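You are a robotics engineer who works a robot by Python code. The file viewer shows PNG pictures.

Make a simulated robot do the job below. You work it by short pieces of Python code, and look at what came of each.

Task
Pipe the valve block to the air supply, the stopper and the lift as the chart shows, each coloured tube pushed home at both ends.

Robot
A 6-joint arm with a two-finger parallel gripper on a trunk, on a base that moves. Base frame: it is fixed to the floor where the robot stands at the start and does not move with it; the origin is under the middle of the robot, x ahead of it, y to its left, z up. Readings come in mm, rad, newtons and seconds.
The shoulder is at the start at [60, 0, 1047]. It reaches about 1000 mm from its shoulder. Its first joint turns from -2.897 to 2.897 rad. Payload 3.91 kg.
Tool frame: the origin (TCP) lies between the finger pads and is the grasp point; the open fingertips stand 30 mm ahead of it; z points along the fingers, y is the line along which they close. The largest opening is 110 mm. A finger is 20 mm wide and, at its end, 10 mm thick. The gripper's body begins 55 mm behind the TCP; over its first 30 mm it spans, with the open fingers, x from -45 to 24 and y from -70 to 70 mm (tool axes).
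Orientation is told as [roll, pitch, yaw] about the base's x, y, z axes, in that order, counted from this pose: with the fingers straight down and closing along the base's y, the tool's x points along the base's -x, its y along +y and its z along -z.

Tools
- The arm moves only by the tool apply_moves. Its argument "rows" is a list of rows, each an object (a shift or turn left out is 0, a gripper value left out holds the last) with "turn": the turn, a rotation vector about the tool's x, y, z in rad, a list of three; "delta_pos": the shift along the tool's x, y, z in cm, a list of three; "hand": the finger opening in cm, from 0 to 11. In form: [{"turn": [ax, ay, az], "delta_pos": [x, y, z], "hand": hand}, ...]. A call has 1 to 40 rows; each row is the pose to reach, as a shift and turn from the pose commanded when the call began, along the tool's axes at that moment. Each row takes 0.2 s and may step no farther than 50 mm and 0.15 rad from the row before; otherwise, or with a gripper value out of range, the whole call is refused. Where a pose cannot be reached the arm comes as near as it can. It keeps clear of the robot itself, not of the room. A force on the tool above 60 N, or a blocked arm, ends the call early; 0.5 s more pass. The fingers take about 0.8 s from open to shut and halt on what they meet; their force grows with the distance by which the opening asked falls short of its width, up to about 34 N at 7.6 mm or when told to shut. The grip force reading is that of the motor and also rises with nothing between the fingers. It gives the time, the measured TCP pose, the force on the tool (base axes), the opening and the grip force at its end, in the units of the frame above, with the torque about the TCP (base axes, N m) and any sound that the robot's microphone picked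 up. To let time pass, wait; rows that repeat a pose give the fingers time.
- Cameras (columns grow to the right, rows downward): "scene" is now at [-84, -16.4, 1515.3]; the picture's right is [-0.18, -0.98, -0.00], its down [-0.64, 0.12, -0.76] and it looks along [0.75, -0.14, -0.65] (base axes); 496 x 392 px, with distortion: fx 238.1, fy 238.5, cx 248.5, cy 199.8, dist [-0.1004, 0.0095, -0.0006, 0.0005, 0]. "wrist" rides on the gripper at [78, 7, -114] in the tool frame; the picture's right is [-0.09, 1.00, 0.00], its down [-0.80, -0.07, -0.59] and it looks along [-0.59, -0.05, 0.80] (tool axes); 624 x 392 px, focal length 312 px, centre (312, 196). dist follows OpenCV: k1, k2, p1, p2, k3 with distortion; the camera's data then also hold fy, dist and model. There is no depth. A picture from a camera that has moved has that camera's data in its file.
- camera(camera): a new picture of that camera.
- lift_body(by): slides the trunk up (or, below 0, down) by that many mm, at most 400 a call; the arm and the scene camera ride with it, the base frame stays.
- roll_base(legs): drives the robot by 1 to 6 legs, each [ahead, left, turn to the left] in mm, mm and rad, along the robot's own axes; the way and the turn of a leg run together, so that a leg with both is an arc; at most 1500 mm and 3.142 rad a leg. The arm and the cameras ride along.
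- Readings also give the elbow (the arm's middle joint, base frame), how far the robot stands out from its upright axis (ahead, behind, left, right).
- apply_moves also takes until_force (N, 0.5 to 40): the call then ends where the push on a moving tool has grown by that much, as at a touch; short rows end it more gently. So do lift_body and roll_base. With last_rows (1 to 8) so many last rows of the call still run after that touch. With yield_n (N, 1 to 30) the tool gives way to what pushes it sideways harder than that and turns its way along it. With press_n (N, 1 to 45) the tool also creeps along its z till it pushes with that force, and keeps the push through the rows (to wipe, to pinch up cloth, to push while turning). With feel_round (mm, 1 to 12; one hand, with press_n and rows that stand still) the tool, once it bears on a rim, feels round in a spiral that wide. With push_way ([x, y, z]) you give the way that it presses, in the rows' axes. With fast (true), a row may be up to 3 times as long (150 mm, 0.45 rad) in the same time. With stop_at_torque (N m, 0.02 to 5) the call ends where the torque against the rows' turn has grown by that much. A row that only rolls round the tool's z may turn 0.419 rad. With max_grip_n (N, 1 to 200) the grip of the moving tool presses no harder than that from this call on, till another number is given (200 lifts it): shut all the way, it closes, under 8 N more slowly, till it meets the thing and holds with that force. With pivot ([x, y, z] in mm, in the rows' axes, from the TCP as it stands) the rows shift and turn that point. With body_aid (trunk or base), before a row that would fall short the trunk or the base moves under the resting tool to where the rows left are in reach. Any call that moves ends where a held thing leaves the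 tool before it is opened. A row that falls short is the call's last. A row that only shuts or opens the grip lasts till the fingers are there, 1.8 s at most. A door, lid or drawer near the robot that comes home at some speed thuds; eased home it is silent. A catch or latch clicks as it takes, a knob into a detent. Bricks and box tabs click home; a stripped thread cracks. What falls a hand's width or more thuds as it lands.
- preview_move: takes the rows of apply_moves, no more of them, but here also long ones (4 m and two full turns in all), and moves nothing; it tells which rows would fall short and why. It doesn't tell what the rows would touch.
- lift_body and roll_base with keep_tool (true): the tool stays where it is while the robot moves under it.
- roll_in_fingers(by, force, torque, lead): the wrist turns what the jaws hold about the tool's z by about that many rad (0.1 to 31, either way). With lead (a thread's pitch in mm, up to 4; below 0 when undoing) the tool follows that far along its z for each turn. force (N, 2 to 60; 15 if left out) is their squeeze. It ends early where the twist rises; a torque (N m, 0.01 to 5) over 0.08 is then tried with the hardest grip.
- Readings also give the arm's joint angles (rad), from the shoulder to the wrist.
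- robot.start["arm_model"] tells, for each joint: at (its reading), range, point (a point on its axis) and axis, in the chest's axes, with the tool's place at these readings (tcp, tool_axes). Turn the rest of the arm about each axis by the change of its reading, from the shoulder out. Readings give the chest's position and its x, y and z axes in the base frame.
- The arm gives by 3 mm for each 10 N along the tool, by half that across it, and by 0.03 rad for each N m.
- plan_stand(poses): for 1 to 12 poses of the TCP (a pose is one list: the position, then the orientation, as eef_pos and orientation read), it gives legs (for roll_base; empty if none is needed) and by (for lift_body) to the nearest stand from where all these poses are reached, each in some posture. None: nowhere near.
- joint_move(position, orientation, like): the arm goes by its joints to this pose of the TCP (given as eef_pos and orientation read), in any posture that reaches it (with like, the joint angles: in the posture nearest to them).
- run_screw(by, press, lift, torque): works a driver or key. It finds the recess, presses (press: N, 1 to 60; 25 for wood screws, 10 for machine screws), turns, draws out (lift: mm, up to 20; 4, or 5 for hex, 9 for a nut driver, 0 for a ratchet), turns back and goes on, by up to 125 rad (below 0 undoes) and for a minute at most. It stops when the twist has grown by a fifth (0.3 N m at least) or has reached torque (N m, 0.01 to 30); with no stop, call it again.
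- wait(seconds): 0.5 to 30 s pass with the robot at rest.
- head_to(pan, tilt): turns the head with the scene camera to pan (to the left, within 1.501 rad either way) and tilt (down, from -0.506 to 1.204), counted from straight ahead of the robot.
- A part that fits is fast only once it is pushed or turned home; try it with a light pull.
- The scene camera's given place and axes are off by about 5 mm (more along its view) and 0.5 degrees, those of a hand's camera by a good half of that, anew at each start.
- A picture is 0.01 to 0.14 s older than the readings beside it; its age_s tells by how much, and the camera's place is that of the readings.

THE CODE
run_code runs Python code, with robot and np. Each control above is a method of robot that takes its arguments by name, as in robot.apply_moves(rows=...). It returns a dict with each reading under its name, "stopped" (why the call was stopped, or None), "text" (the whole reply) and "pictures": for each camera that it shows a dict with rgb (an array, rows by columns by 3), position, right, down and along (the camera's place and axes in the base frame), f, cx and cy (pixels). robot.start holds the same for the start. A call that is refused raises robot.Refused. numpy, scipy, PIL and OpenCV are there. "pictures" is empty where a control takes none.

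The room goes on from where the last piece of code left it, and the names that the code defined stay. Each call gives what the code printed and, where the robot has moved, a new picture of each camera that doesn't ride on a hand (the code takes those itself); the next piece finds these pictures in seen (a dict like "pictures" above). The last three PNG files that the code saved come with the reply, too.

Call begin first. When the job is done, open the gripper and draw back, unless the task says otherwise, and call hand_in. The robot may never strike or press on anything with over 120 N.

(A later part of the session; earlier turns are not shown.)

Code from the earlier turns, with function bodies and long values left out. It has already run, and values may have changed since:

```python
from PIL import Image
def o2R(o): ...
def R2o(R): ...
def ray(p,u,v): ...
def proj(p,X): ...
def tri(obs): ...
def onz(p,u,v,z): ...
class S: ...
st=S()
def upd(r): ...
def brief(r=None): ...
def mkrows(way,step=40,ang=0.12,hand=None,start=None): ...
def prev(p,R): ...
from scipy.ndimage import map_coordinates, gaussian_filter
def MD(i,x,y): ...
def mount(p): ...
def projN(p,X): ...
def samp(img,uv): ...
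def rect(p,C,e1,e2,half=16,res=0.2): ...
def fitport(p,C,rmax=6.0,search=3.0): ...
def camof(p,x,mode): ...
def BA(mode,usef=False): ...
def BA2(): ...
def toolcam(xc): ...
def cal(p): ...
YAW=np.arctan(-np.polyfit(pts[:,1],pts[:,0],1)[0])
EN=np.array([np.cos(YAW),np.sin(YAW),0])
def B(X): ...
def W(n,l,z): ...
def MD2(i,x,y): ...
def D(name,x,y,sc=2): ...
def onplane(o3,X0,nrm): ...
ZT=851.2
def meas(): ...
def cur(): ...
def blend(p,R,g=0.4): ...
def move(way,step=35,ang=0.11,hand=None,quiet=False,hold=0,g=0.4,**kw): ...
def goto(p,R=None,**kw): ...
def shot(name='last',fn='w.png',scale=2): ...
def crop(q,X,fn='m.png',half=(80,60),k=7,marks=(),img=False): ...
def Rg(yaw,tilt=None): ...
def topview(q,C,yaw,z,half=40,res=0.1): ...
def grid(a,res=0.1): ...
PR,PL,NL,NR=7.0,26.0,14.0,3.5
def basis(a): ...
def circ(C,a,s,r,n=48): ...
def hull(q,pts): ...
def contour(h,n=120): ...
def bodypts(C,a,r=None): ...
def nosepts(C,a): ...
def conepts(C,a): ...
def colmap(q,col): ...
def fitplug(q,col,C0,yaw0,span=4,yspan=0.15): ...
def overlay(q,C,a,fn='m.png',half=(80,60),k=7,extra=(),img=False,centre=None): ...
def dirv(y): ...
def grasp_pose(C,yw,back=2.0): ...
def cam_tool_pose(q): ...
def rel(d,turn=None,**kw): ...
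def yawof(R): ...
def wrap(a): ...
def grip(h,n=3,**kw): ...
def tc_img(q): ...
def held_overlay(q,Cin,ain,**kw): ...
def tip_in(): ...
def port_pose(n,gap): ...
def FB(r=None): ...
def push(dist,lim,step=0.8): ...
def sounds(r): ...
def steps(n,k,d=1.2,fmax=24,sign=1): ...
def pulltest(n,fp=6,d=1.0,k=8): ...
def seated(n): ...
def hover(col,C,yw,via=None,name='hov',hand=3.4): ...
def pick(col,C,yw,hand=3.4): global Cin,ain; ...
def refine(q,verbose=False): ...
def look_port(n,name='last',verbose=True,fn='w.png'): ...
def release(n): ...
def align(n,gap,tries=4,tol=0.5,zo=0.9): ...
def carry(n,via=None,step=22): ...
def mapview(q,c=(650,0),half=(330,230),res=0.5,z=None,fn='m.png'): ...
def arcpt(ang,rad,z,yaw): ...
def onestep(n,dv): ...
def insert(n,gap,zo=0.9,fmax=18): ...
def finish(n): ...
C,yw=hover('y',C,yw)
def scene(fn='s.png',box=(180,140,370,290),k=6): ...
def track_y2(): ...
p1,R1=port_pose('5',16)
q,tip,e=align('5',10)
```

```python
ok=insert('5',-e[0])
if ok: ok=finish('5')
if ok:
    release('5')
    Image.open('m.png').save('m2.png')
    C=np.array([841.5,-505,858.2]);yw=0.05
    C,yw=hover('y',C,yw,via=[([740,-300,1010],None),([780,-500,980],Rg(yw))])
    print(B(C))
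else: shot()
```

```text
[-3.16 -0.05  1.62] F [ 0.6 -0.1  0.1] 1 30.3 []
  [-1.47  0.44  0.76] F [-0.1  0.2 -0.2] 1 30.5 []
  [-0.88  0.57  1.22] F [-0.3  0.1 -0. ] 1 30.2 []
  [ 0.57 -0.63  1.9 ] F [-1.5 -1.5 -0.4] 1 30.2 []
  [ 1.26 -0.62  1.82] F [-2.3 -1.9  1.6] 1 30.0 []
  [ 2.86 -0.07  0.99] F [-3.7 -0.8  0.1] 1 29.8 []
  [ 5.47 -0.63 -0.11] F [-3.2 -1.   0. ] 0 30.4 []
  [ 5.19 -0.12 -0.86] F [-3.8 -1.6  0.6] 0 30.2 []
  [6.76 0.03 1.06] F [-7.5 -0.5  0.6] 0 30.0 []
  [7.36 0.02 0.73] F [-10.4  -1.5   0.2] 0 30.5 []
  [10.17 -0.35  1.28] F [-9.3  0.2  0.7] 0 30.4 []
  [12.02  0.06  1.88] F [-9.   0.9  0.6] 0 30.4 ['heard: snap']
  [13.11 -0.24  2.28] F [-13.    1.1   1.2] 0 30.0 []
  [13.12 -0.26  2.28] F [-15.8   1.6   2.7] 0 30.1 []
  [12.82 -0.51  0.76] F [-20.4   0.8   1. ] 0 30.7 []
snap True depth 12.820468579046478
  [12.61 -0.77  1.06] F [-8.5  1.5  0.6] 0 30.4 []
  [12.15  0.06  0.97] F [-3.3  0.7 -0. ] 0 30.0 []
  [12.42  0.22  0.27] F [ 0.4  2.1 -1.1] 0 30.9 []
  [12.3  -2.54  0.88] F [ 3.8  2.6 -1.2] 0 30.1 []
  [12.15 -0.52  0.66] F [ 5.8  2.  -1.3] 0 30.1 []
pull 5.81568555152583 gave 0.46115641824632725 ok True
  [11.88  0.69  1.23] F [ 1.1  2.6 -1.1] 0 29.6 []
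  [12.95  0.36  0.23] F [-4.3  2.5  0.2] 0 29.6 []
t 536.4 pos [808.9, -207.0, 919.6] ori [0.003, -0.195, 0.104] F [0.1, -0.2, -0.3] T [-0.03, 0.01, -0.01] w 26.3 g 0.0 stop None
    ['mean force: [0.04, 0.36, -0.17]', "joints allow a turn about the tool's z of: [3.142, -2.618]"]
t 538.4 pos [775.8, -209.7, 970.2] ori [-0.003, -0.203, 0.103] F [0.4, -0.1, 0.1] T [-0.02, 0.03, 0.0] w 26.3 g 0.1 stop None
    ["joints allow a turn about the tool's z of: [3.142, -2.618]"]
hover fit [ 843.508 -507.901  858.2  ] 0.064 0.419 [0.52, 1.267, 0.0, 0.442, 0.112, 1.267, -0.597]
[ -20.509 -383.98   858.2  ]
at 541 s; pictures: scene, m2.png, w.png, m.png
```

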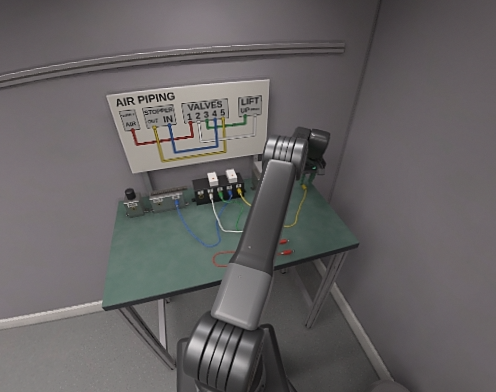

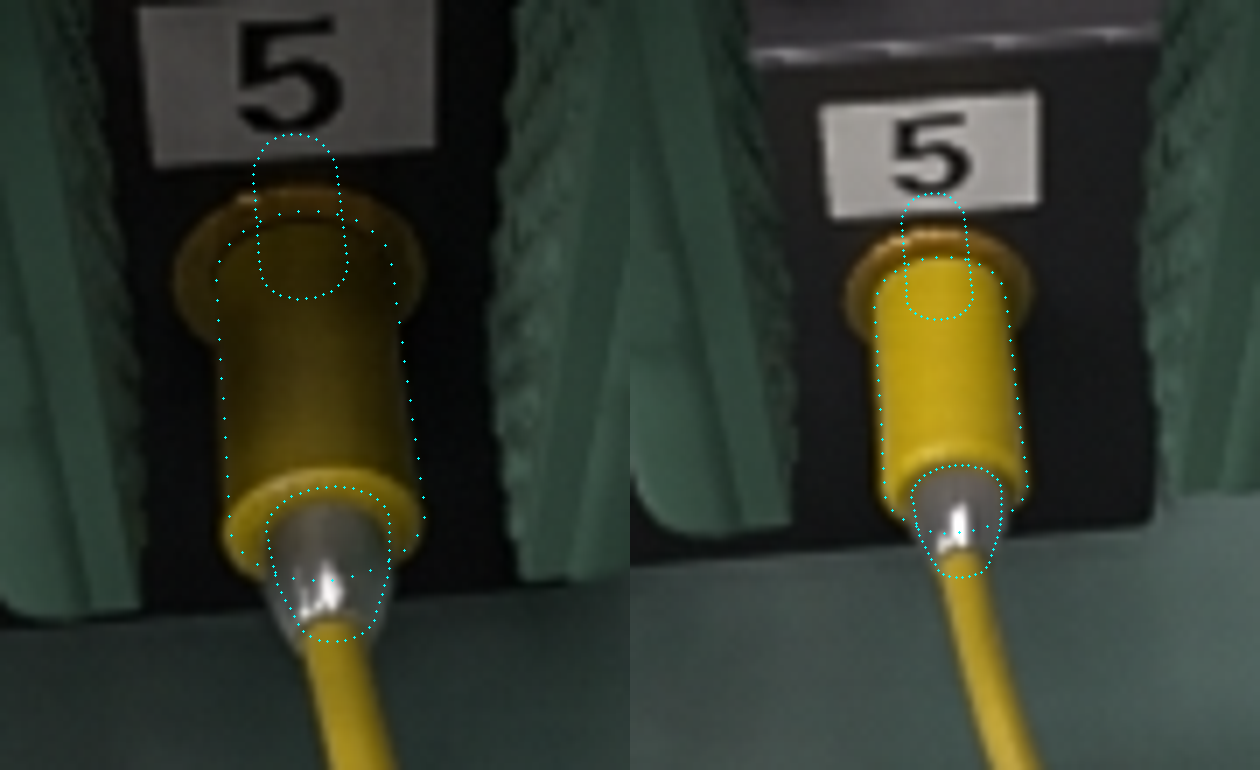

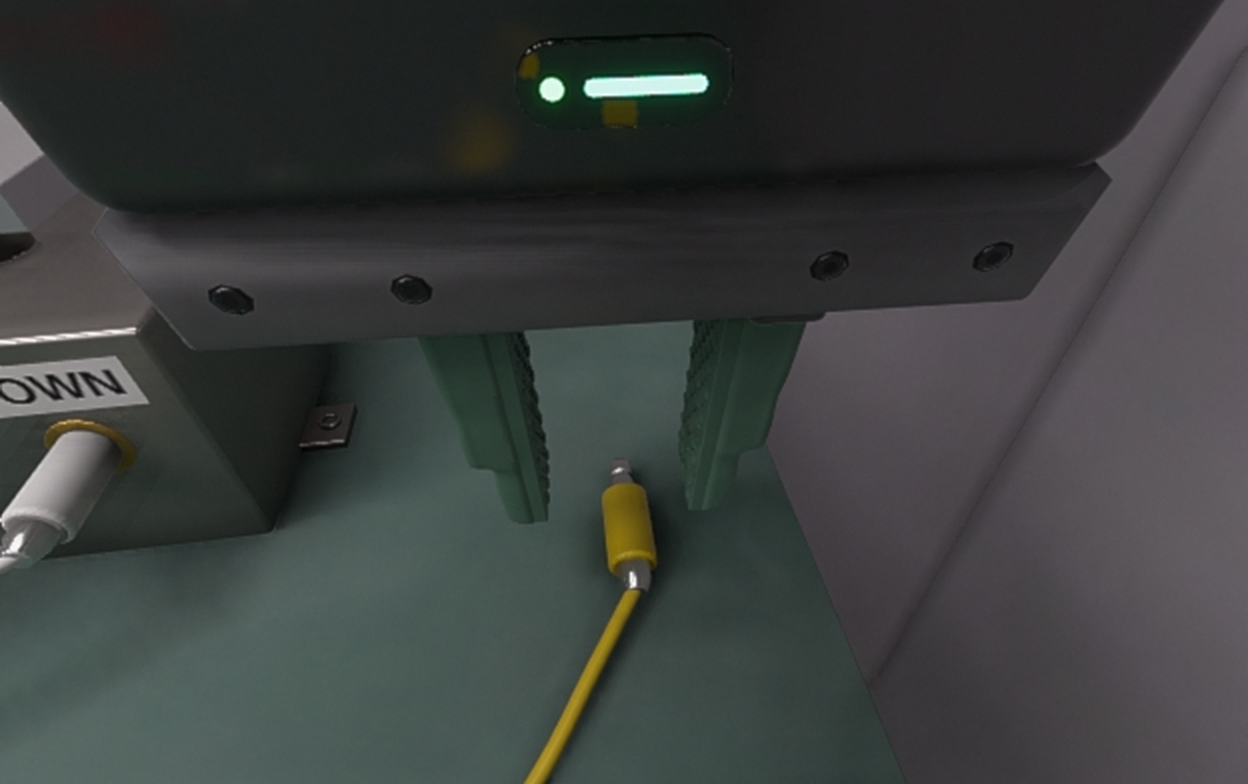

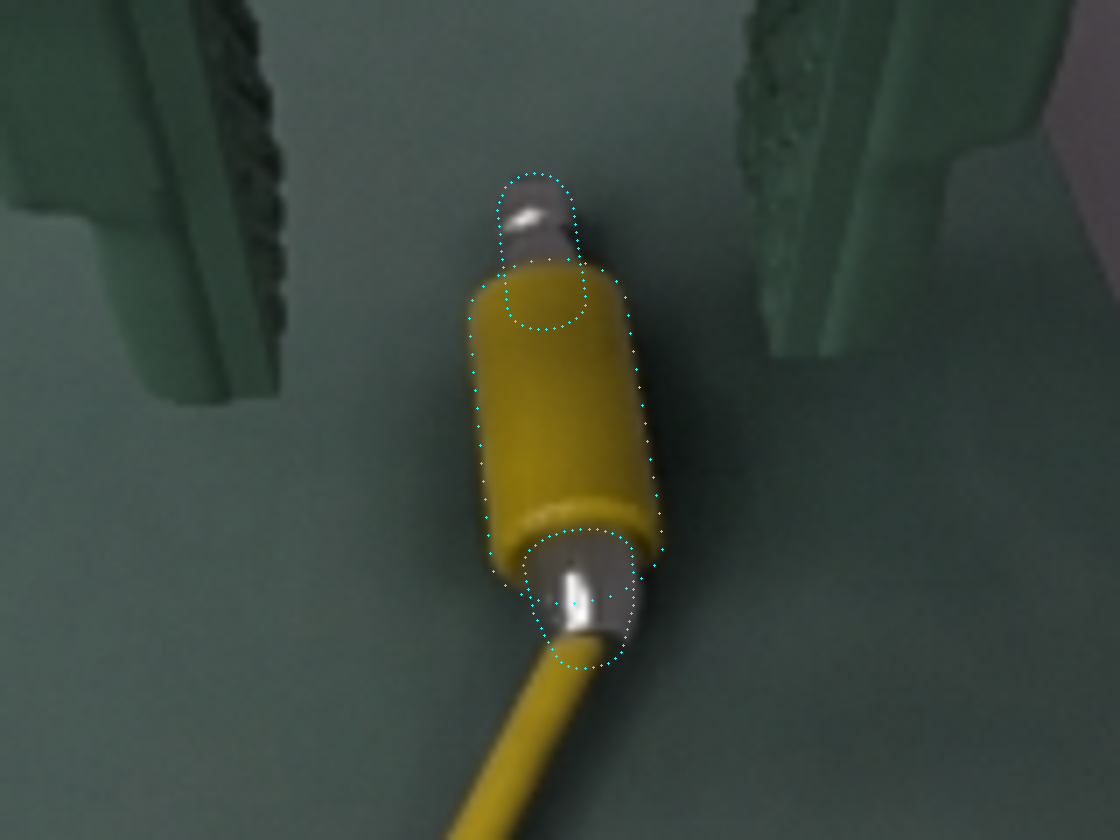

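```python
pick('y',C,yw)
Image.open('m.png').save('m2.png')
for w in [[([790,-495,950],None),([760,-480,1020],None),([690,-430,1170],Rg(0.0))],[([630,-260,1260],Rg(0.1)),([610,-60,1240],Rg(0.3))],[([610,110,1120],Rg(0.4))]]:
    r=move(w,step=18,hold=2);print(FB())
    assert not r['stopped'] and 'out of reach' not in r['text']
scene(box=(100,140,370,320),k=4);q=shot('y2a')
```

```text
t 546.3 pos [837.1, -507.6, 880.5] ori [0.002, -0.206, 0.061] F [-1.6, 0.1, 0.6] T [0.02, 0.0, 0.01] w 34.0 g 0.0 stop stopped in row 14: the force on the tool changed by as much as was asked; the commanded pose now lies on the row's line, as far along as the tool got
    ["joints allow a turn about the tool's z of: [3.491, -2.269]", "stopped in row 14: the force on the tool changed by as much as was asked; the commanded pose now lies on the row's line, as far along as the tool got"]
  in tool [-0.445 -1.302 25.366] yaw 0.072 0.058 Tz 882.9 881.8
  in tool [-1.219 -0.334 24.512] yaw 0.064 0.06 Tz 881.9 881.9
t 550.5 pos [835.7, -509.6, 882.3] ori [-0.004, -0.199, 0.059] F [-0.5, -0.7, 0.9] T [-0.03, 0.01, -0.01] w 12.9 g 20.7 stop None
    ['mean force: [-0.11, 0.04, 0.42]', "joints allow a turn about the tool's z of: [3.491, -2.269]"]
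t 551.8 pos [835.6, -509.0, 907.3] ori [-0.002, -0.199, 0.061] F [-0.3, -0.3, 0.4] T [0.04, -0.01, 0.02] w 12.9 g 20.6 stop None
    ['mean force: [-0.23, 0.17, 0.09]', "joints allow a turn about the tool's z of: [3.491, -2.269]"]
Cin [-2.288  0.    26.4  ]
t 556.1 pos [693.4, -429.3, 1171.7] ori [-0.002, -0.191, 0.007] F [0.1, -0.3, -0.5] T [0.02, 0.01, 0.01] w 12.9 g 20.0 stop None
    ['mean force: [-0.9, -0.45, -0.24]', "joints allow a turn about the tool's z of: [3.491, -2.443]"]
[-0.941 -0.356 -0.24 ]
t 562.2 pos [611.8, -59.4, 1240.7] ori [-0.007, -0.197, 0.295] F [-0.2, 0.3, -0.7] T [0.0, 0.01, 0.0] w 12.9 g 20.9 stop None
    ['mean force: [0.09, -0.04, -0.26]', "joints allow a turn about the tool's z of: [2.967, -2.793]"]
[ 0.085 -0.049 -0.26 ]
t 565.3 pos [610.2, 110.6, 1115.7] ori [0.0, -0.193, 0.398] F [0.1, -0.7, 0.9] T [0.01, 0.02, -0.01] w 12.9 g 20.2 stop None
    ['mean force: [-0.24, 0.38, -0.63]', "joints allow a turn about the tool's z of: [2.793, -3.142]"]
[-0.2    0.402 -0.63 ]
at 565 s; pictures: scene, m2.png, s.png, w.png
```

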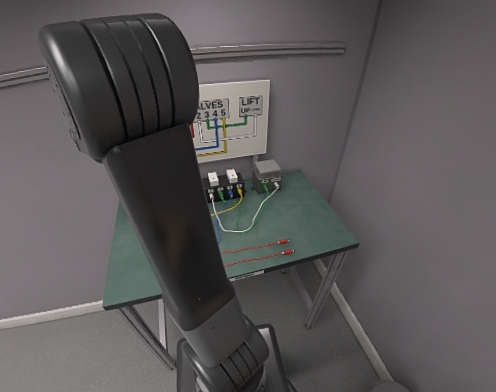

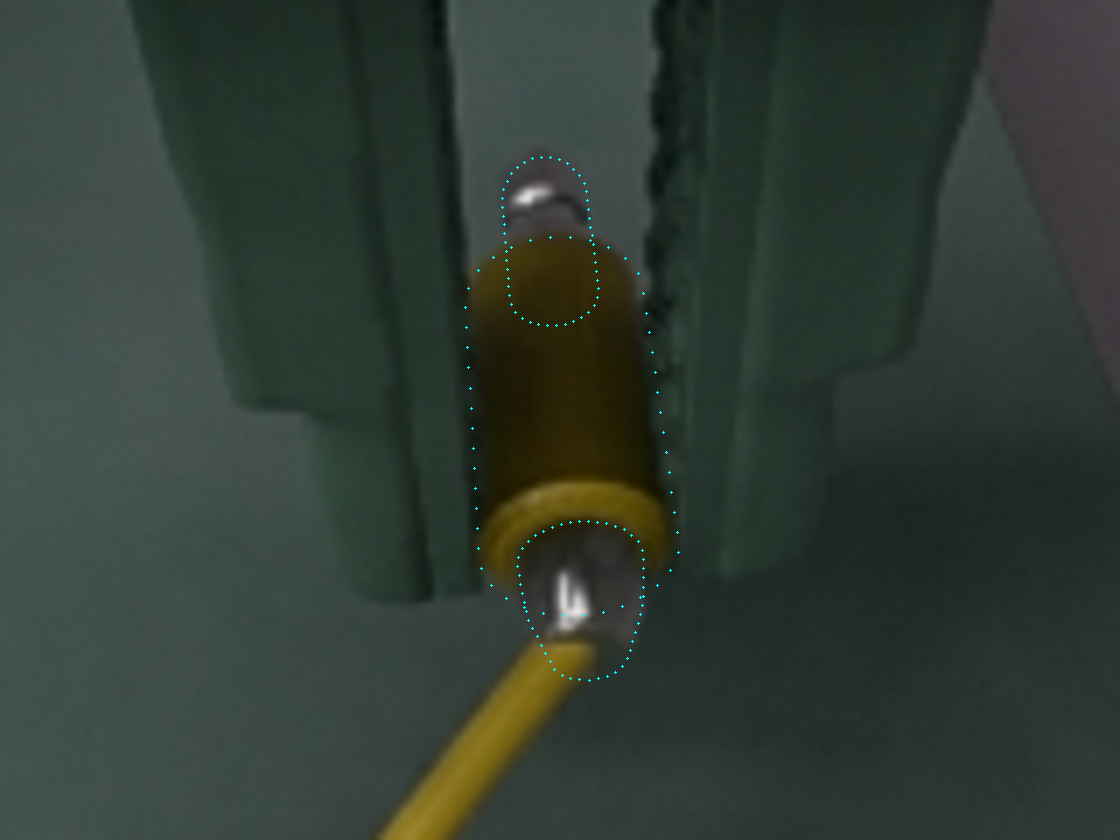

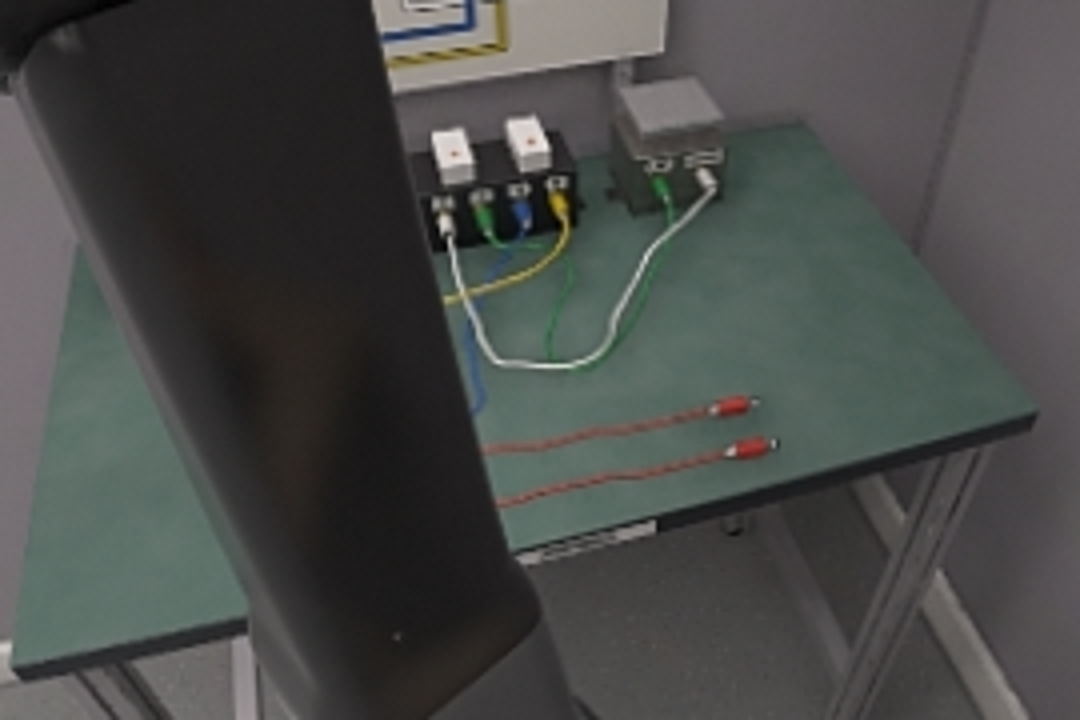

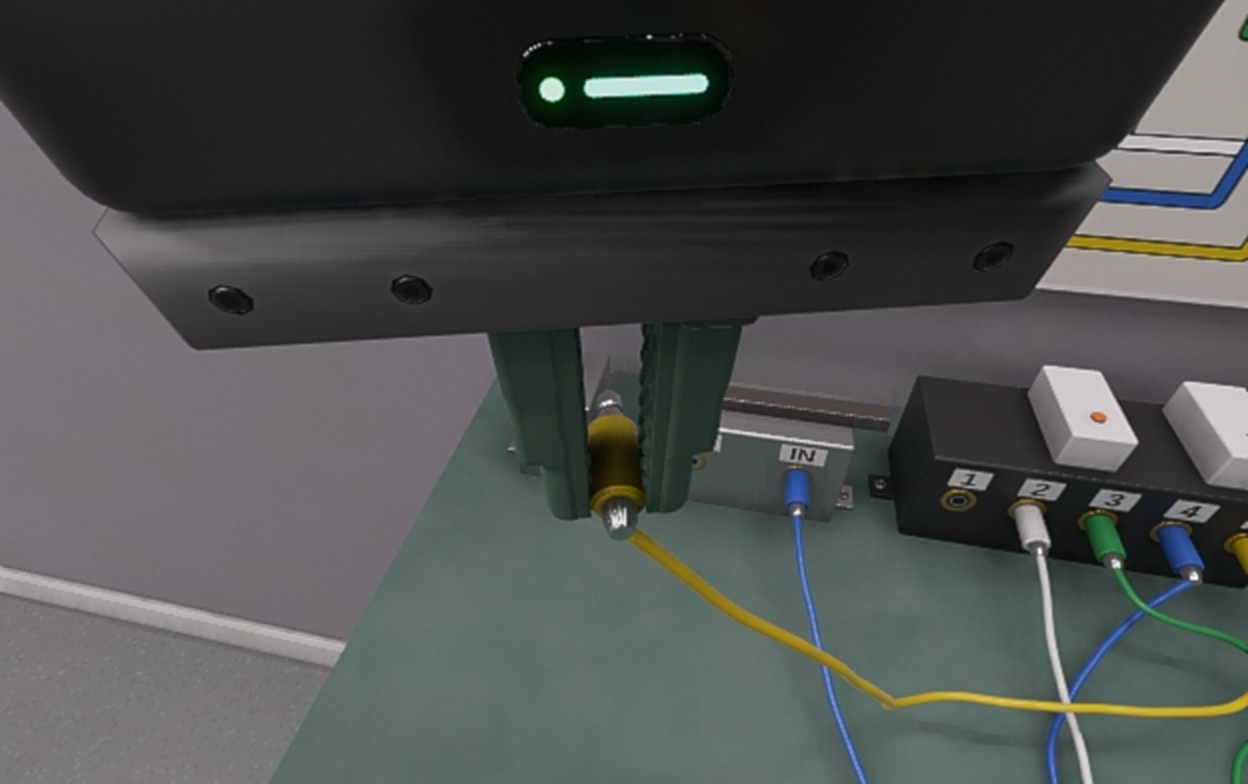

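```python
r=move([([555,100,1020],Rg(0.4)),([560,110,950],Rg(0.4))],step=15,hold=2);print(FB())
q=shot('y2b',fn='w2.png')
carry('OUT',step=14)
q,tip,e=align('OUT',10)
```

```text
t 568.4 pos [559.8, 110.2, 948.3] ori [-0.005, -0.202, 0.408] F [-0.6, -0.2, -0.3] T [-0.01, 0.01, 0.0] w 12.9 g 20.4 stop None
    ['mean force: [-0.27, 0.27, -0.45]', "joints allow a turn about the tool's z of: [2.618, -3.316]"]
[-0.241  0.296 -0.45 ]
[560.3, 111.0, 949.8] [ 0.069 -0.309 -0.4  ] []
[706.9, 115.2, 951.2] [ 1.232 -0.729 -0.4  ] []
t 574.7 pos [747.8, 119.0, 919.5] ori [0.0, -0.198, 0.103] F [0.1, 0.0, -0.2] T [0.0, -0.02, 0.0] w 12.9 g 20.6 stop None
    ['mean force: [0.1, -0.33, -0.18]', "joints allow a turn about the tool's z of: [2.443, -3.316]"]
tip-port (n,l,z) [-16.785  -0.166   0.148] yaw err 0.0018 pitch -0.0023 ['1', 'OUT', 'AIR']
tip-port (n,l,z) [-10.257   0.516   0.116] yaw err 0.0015 pitch -0.0026 ['1', 'OUT', 'AIR']
tip-port (n,l,z) [-10.42    0.357   1.042] yaw err 0.0016 pitch -0.0012 ['1', 'OUT', 'AIR']
at 576 s; pictures: scene, w2.png, w.png, m.png
```

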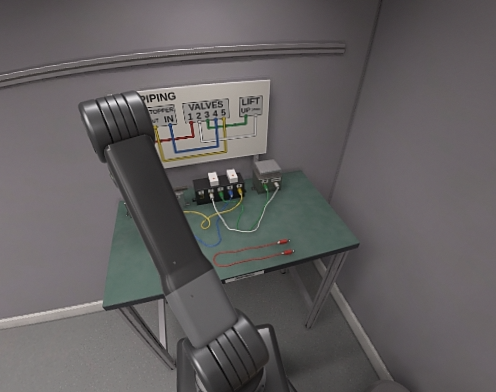

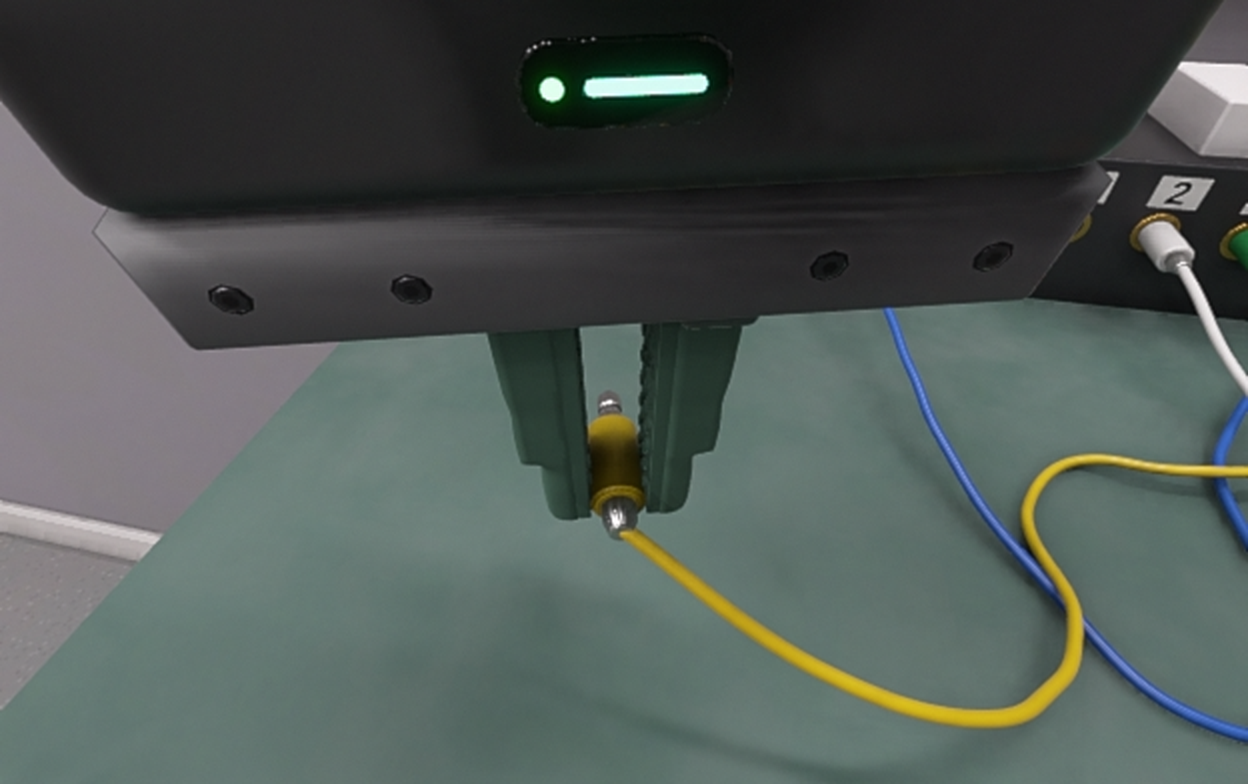

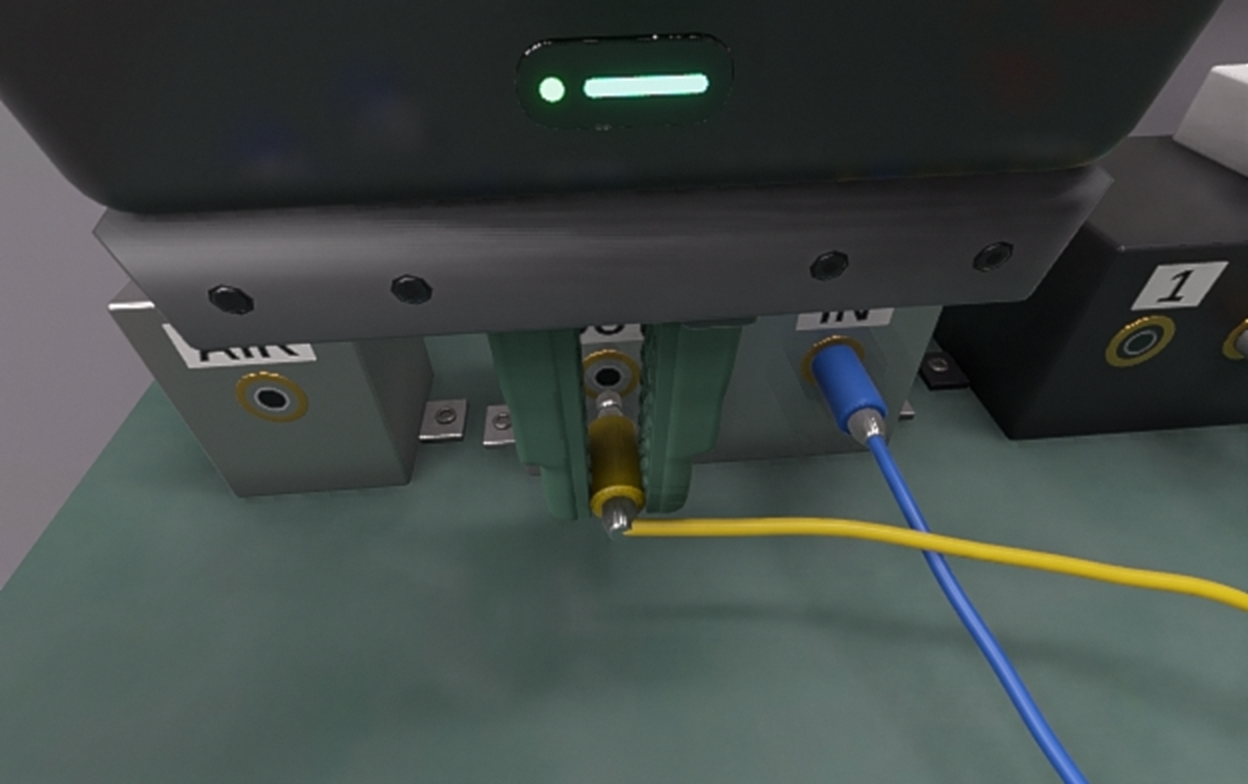

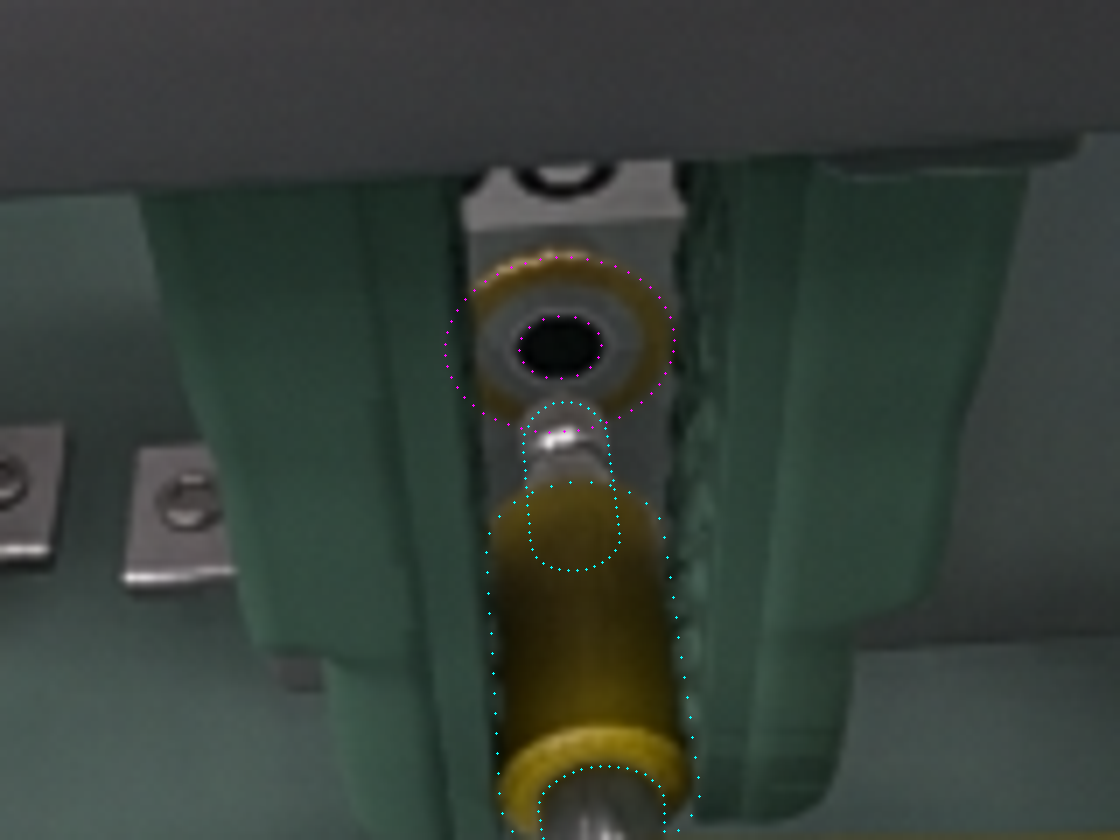

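```python
ok=insert('OUT',-e[0])
if ok: ok=finish('OUT')
if ok:
    release('OUT')
    goto([620,-40,1100],Rg(YAW,0.12),hand=11,hold=2)
    q=shot('o19',fn='w2.png')
else: shot()
```

```text
[-2.85 -0.52  0.83] F [-0.  -0.1 -0.3] 2 20.3 []
  [-1.96  0.08  0.89] F [ 0.2  0.  -0.4] 2 21.3 []
  [-0.8  -0.2   0.93] F [-0.2 -0.4 -0.2] 2 20.7 []
  [0.61 0.35 1.03] F [-0.2 -0.4 -0.5] 2 20.7 []
  [ 1.77 -0.16  1.08] F [-1.6 -0.2 -0.2] 2 20.3 []
  [ 2.93 -0.11  1.03] F [-3.6 -0.9 -0.3] 2 20.1 []
  [4.46 0.   0.97] F [-3.1 -0.8 -0.5] 2 20.1 []
  [ 5.96 -0.06  1.03] F [-3.1 -0.8 -0.6] 2 20.2 []
  [ 6.76 -0.15  1.06] F [-5.9 -0.5  0.4] 2 20.5 []
  [ 7.89 -0.1   1.03] F [-9.   0.1  0.4] 2 20.7 []
  [8.64 0.06 0.93] F [-11.    0.7   0.4] 2 21.1 []
  [12.35 -0.29  1.13] F [-8.7 -0.   0.9] 2 21.0 ['heard: snap']
  [12.79 -0.04  0.99] F [-12.2  -0.9   1.3] 2 20.5 []
  [12.81 -0.09  0.93] F [-17.4  -0.1   1.1] 2 20.3 []
  [13.36  0.09  0.53] F [-21.7  -1.    1. ] 2 20.8 []
snap True depth 13.360088664618596
  [13.25 -0.02  0.71] F [-5.9 -0.4  0.7] 2 21.0 []
  [13.11 -0.15  0.83] F [ 0.7  0.1 -0.3] 2 20.9 []
  [13.08 -0.06  0.78] F [ 5.8 -1.3 -1.5] 2 21.0 []
pull 5.800128435877777 gave 0.16990805072555482 ok True
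  [13.1  -0.    0.74] F [-1.5  0.1 -0.1] 2 20.7 []
  [13.09 -0.08  0.73] F [-8.1  0.2  1.5] 2 20.7 []
t 601.0 pos [777.8, 121.9, 919.9] ori [0.003, -0.187, 0.101] F [-0.2, -1.1, -0.1] T [0.0, 0.0, 0.04] w 25.8 g 0.1 stop None
    ['mean force: [0.3, 0.03, 0.16]', "joints allow a turn about the tool's z of: [2.618, -3.316]"]
t 603.0 pos [744.1, 120.3, 968.8] ori [0.0, -0.197, 0.104] F [-0.5, 0.8, -0.6] T [0.02, -0.01, 0.03] w 25.8 g 0.1 stop None
    ["joints allow a turn about the tool's z of: [2.443, -3.316]"]
t 605.6 pos [620.7, -38.6, 1097.7] ori [-0.002, -0.131, 0.1] F [-0.2, -0.5, -0.6] T [-0.02, 0.03, -0.01] w 110.1 g 0.1 stop None
    ['mean force: [0.06, -0.28, 0.0]', "joints allow a turn about the tool's z of: [2.793, -3.142]"]
at 606 s; pictures: scene, w.png, m.png, w2.png
```

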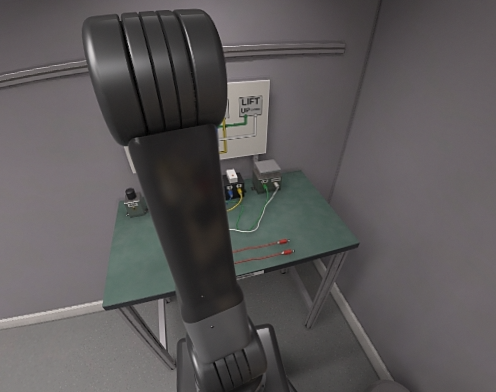

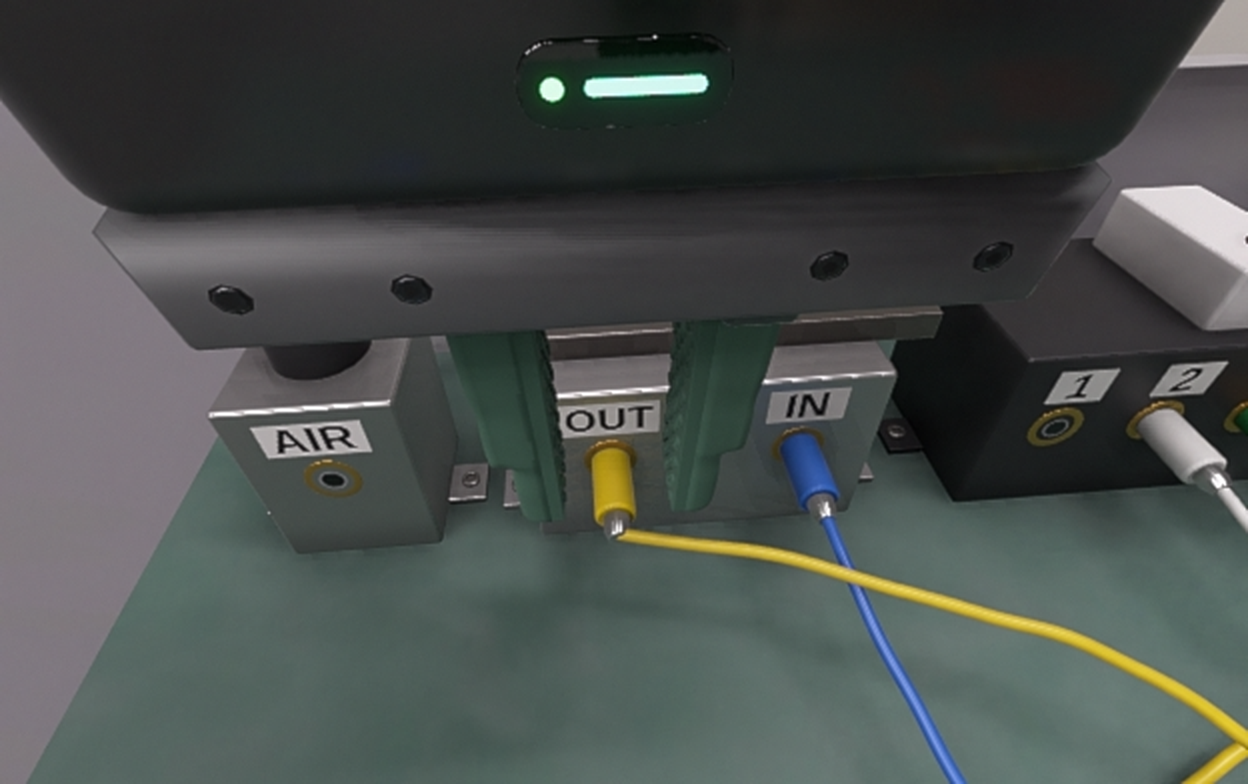

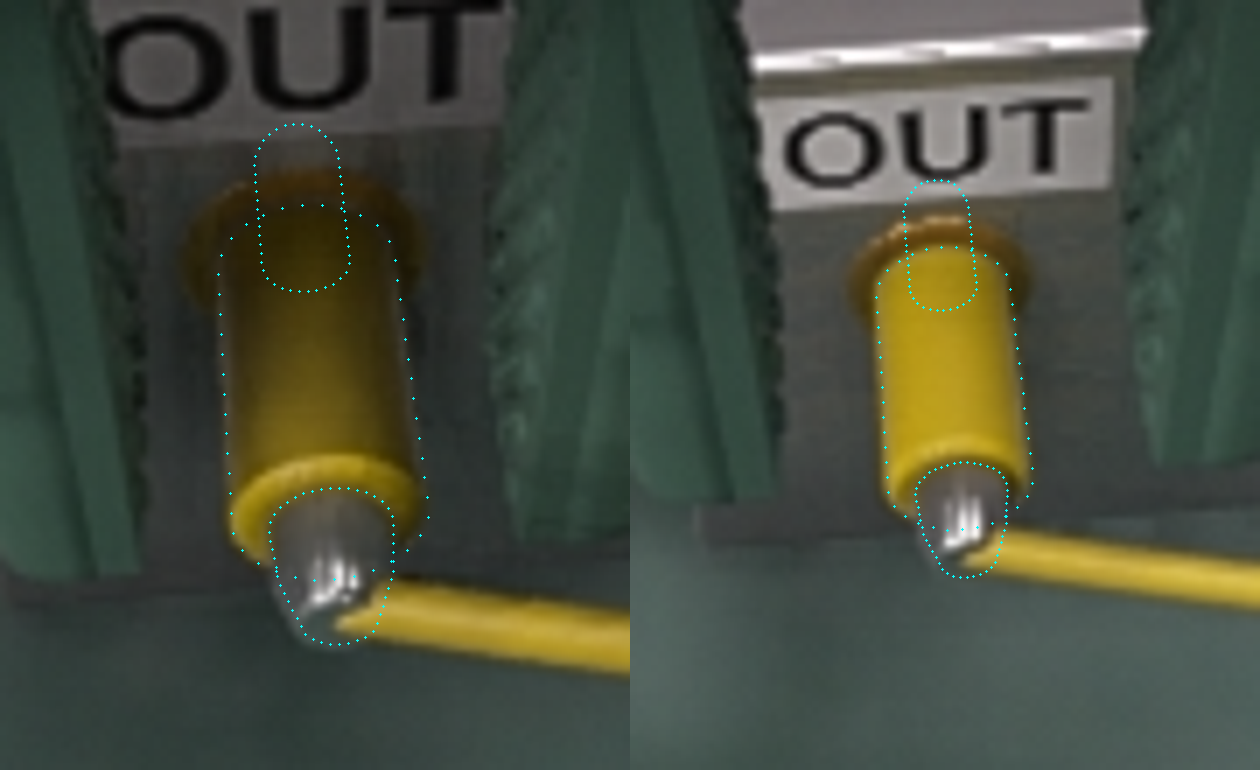

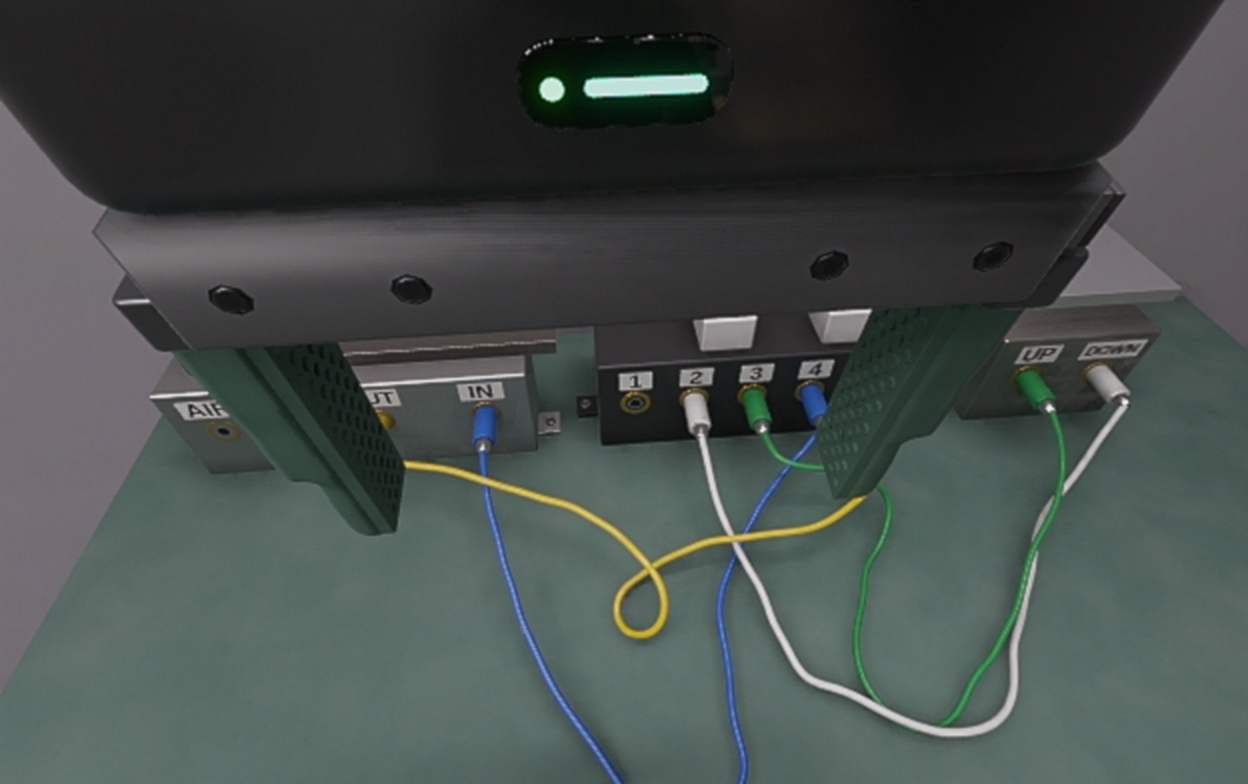

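```python
prev([470,-170,960],Rg(YAW,0.0))
goto([470,-170,960],Rg(YAW,0.0),hold=2)
q=shot('lab')
print(st.r['joint angles'])
```

```text
every row is in reach
t 607.5 pos [469.8, -169.8, 958.1] ori [-0.001, -0.005, 0.103] F [0.9, -0.1, -0.3] T [0.01, 0.01, -0.04] w 110.1 g 0.0 stop None
    ['mean force: [-0.05, -0.38, -0.63]', "joints allow a turn about the tool's z of: [3.142, -2.793]"]
[0.084, 0.34, 0.0, 2.082, 0.002, 0.712, -0.188]
at 608 s; pictures: scene, w.png
```

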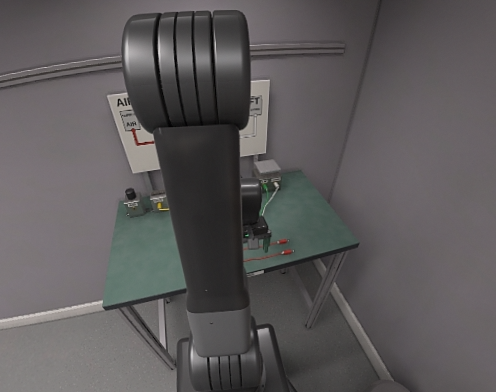

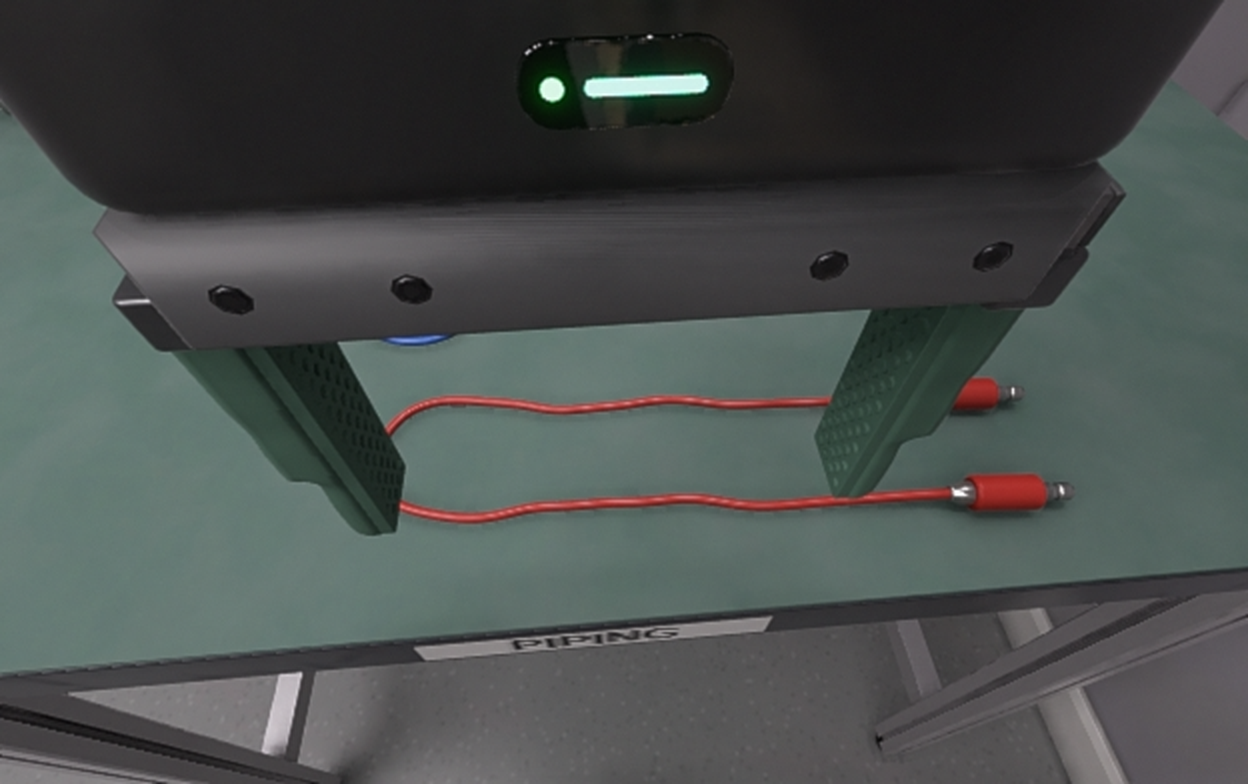

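```python
C=np.array([555,-316.7,858.2]);yw=-1.535
C,yw=hover('r',C,yw,via=[([555,-300,960],Rg(yw))])
pick('r',C,yw)
def track_r2():
    s=robot.camera(camera='scene')['pictures']['scene']
    m=gaussian_filter(colmap(s,'r'),1.5)
    mask=np.zeros_like(m);mask[235:285,245:310]=1
    v,u=np.unravel_index((m*mask).argmax(),m.shape)
    X=onz(s,u+.5,v+.5,ZT+PR);print('  r2',X,(u,v),round(m[v,u],2));return X
def arc2(ang,rad,z,yaw): return (np.array([535+rad*np.cos(ang),-80+rad*np.sin(ang),z]),Rg(yaw))
for w in [[arc2(-1.4,222,950,-1.4),arc2(-1.0,205,990,-1.0)],[arc2(-0.5,185,1020,-0.5)],[arc2(0.0,180,1030,0.0)]]:
    move(w,step=14,hold=2,quiet=True);X=track_r2()
scene(box=(100,140,370,320),k=4);q=shot('r1a')
```

```text
hover fit [ 557.563 -315.254  858.2  ] -1.535 0.415 [0.319, 0.644, 0.0, 1.843, -0.332, 0.609, 1.487]
t 615.5 pos [557.2, -307.1, 881.9] ori [0.001, -0.199, -1.537] F [-0.7, 0.7, 1.6] T [0.02, 0.04, 0.0] w 34.3 g 0.4 stop stopped in row 10: the force on the tool changed by as much as was asked; the commanded pose now lies on the row's line, as far along as the tool got
    ["joints allow a turn about the tool's z of: [1.396, -4.538]", "stopped in row 10: the force on the tool changed by as much as was asked; the commanded pose now lies on the row's line, as far along as the tool got"]
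  in tool [-5.551 -1.193 25.885] yaw -1.533 -1.537 Tz 882.5 881.9
  in tool [-0.952 -0.763 23.835] yaw -1.545 -1.537 Tz 881.4 882.7
t 620.2 pos [555.8, -310.1, 882.6] ori [0.004, -0.198, -1.54] F [0.8, -0.2, 0.4] T [0.05, 0.0, -0.01] w 12.7 g 34.4 stop None
    ['mean force: [-0.01, -0.01, 0.02]', "joints allow a turn about the tool's z of: [1.396, -4.538]"]
t 621.5 pos [556.3, -310.7, 908.3] ori [0.004, -0.198, -1.54] F [-0.1, 0.2, 0.5] T [-0.01, -0.02, -0.02] w 12.7 g 33.5 stop None
    ['mean force: [-0.24, -0.08, -0.21]', "joints allow a turn about the tool's z of: [1.396, -4.538]"]
Cin [-2.408  0.    26.4  ]
  r2 [ 503.019 -315.881  858.2  ] (np.int64(287), np.int64(252)) 0.52
  r2 [ 498.459 -317.975  858.2  ] (np.int64(288), np.int64(253)) 0.53
  r2 [ 503.166 -315.499  858.2  ] (np.int64(287), np.int64(252)) 0.52
at 628 s; pictures: scene, m.png, s.png, w.png
```

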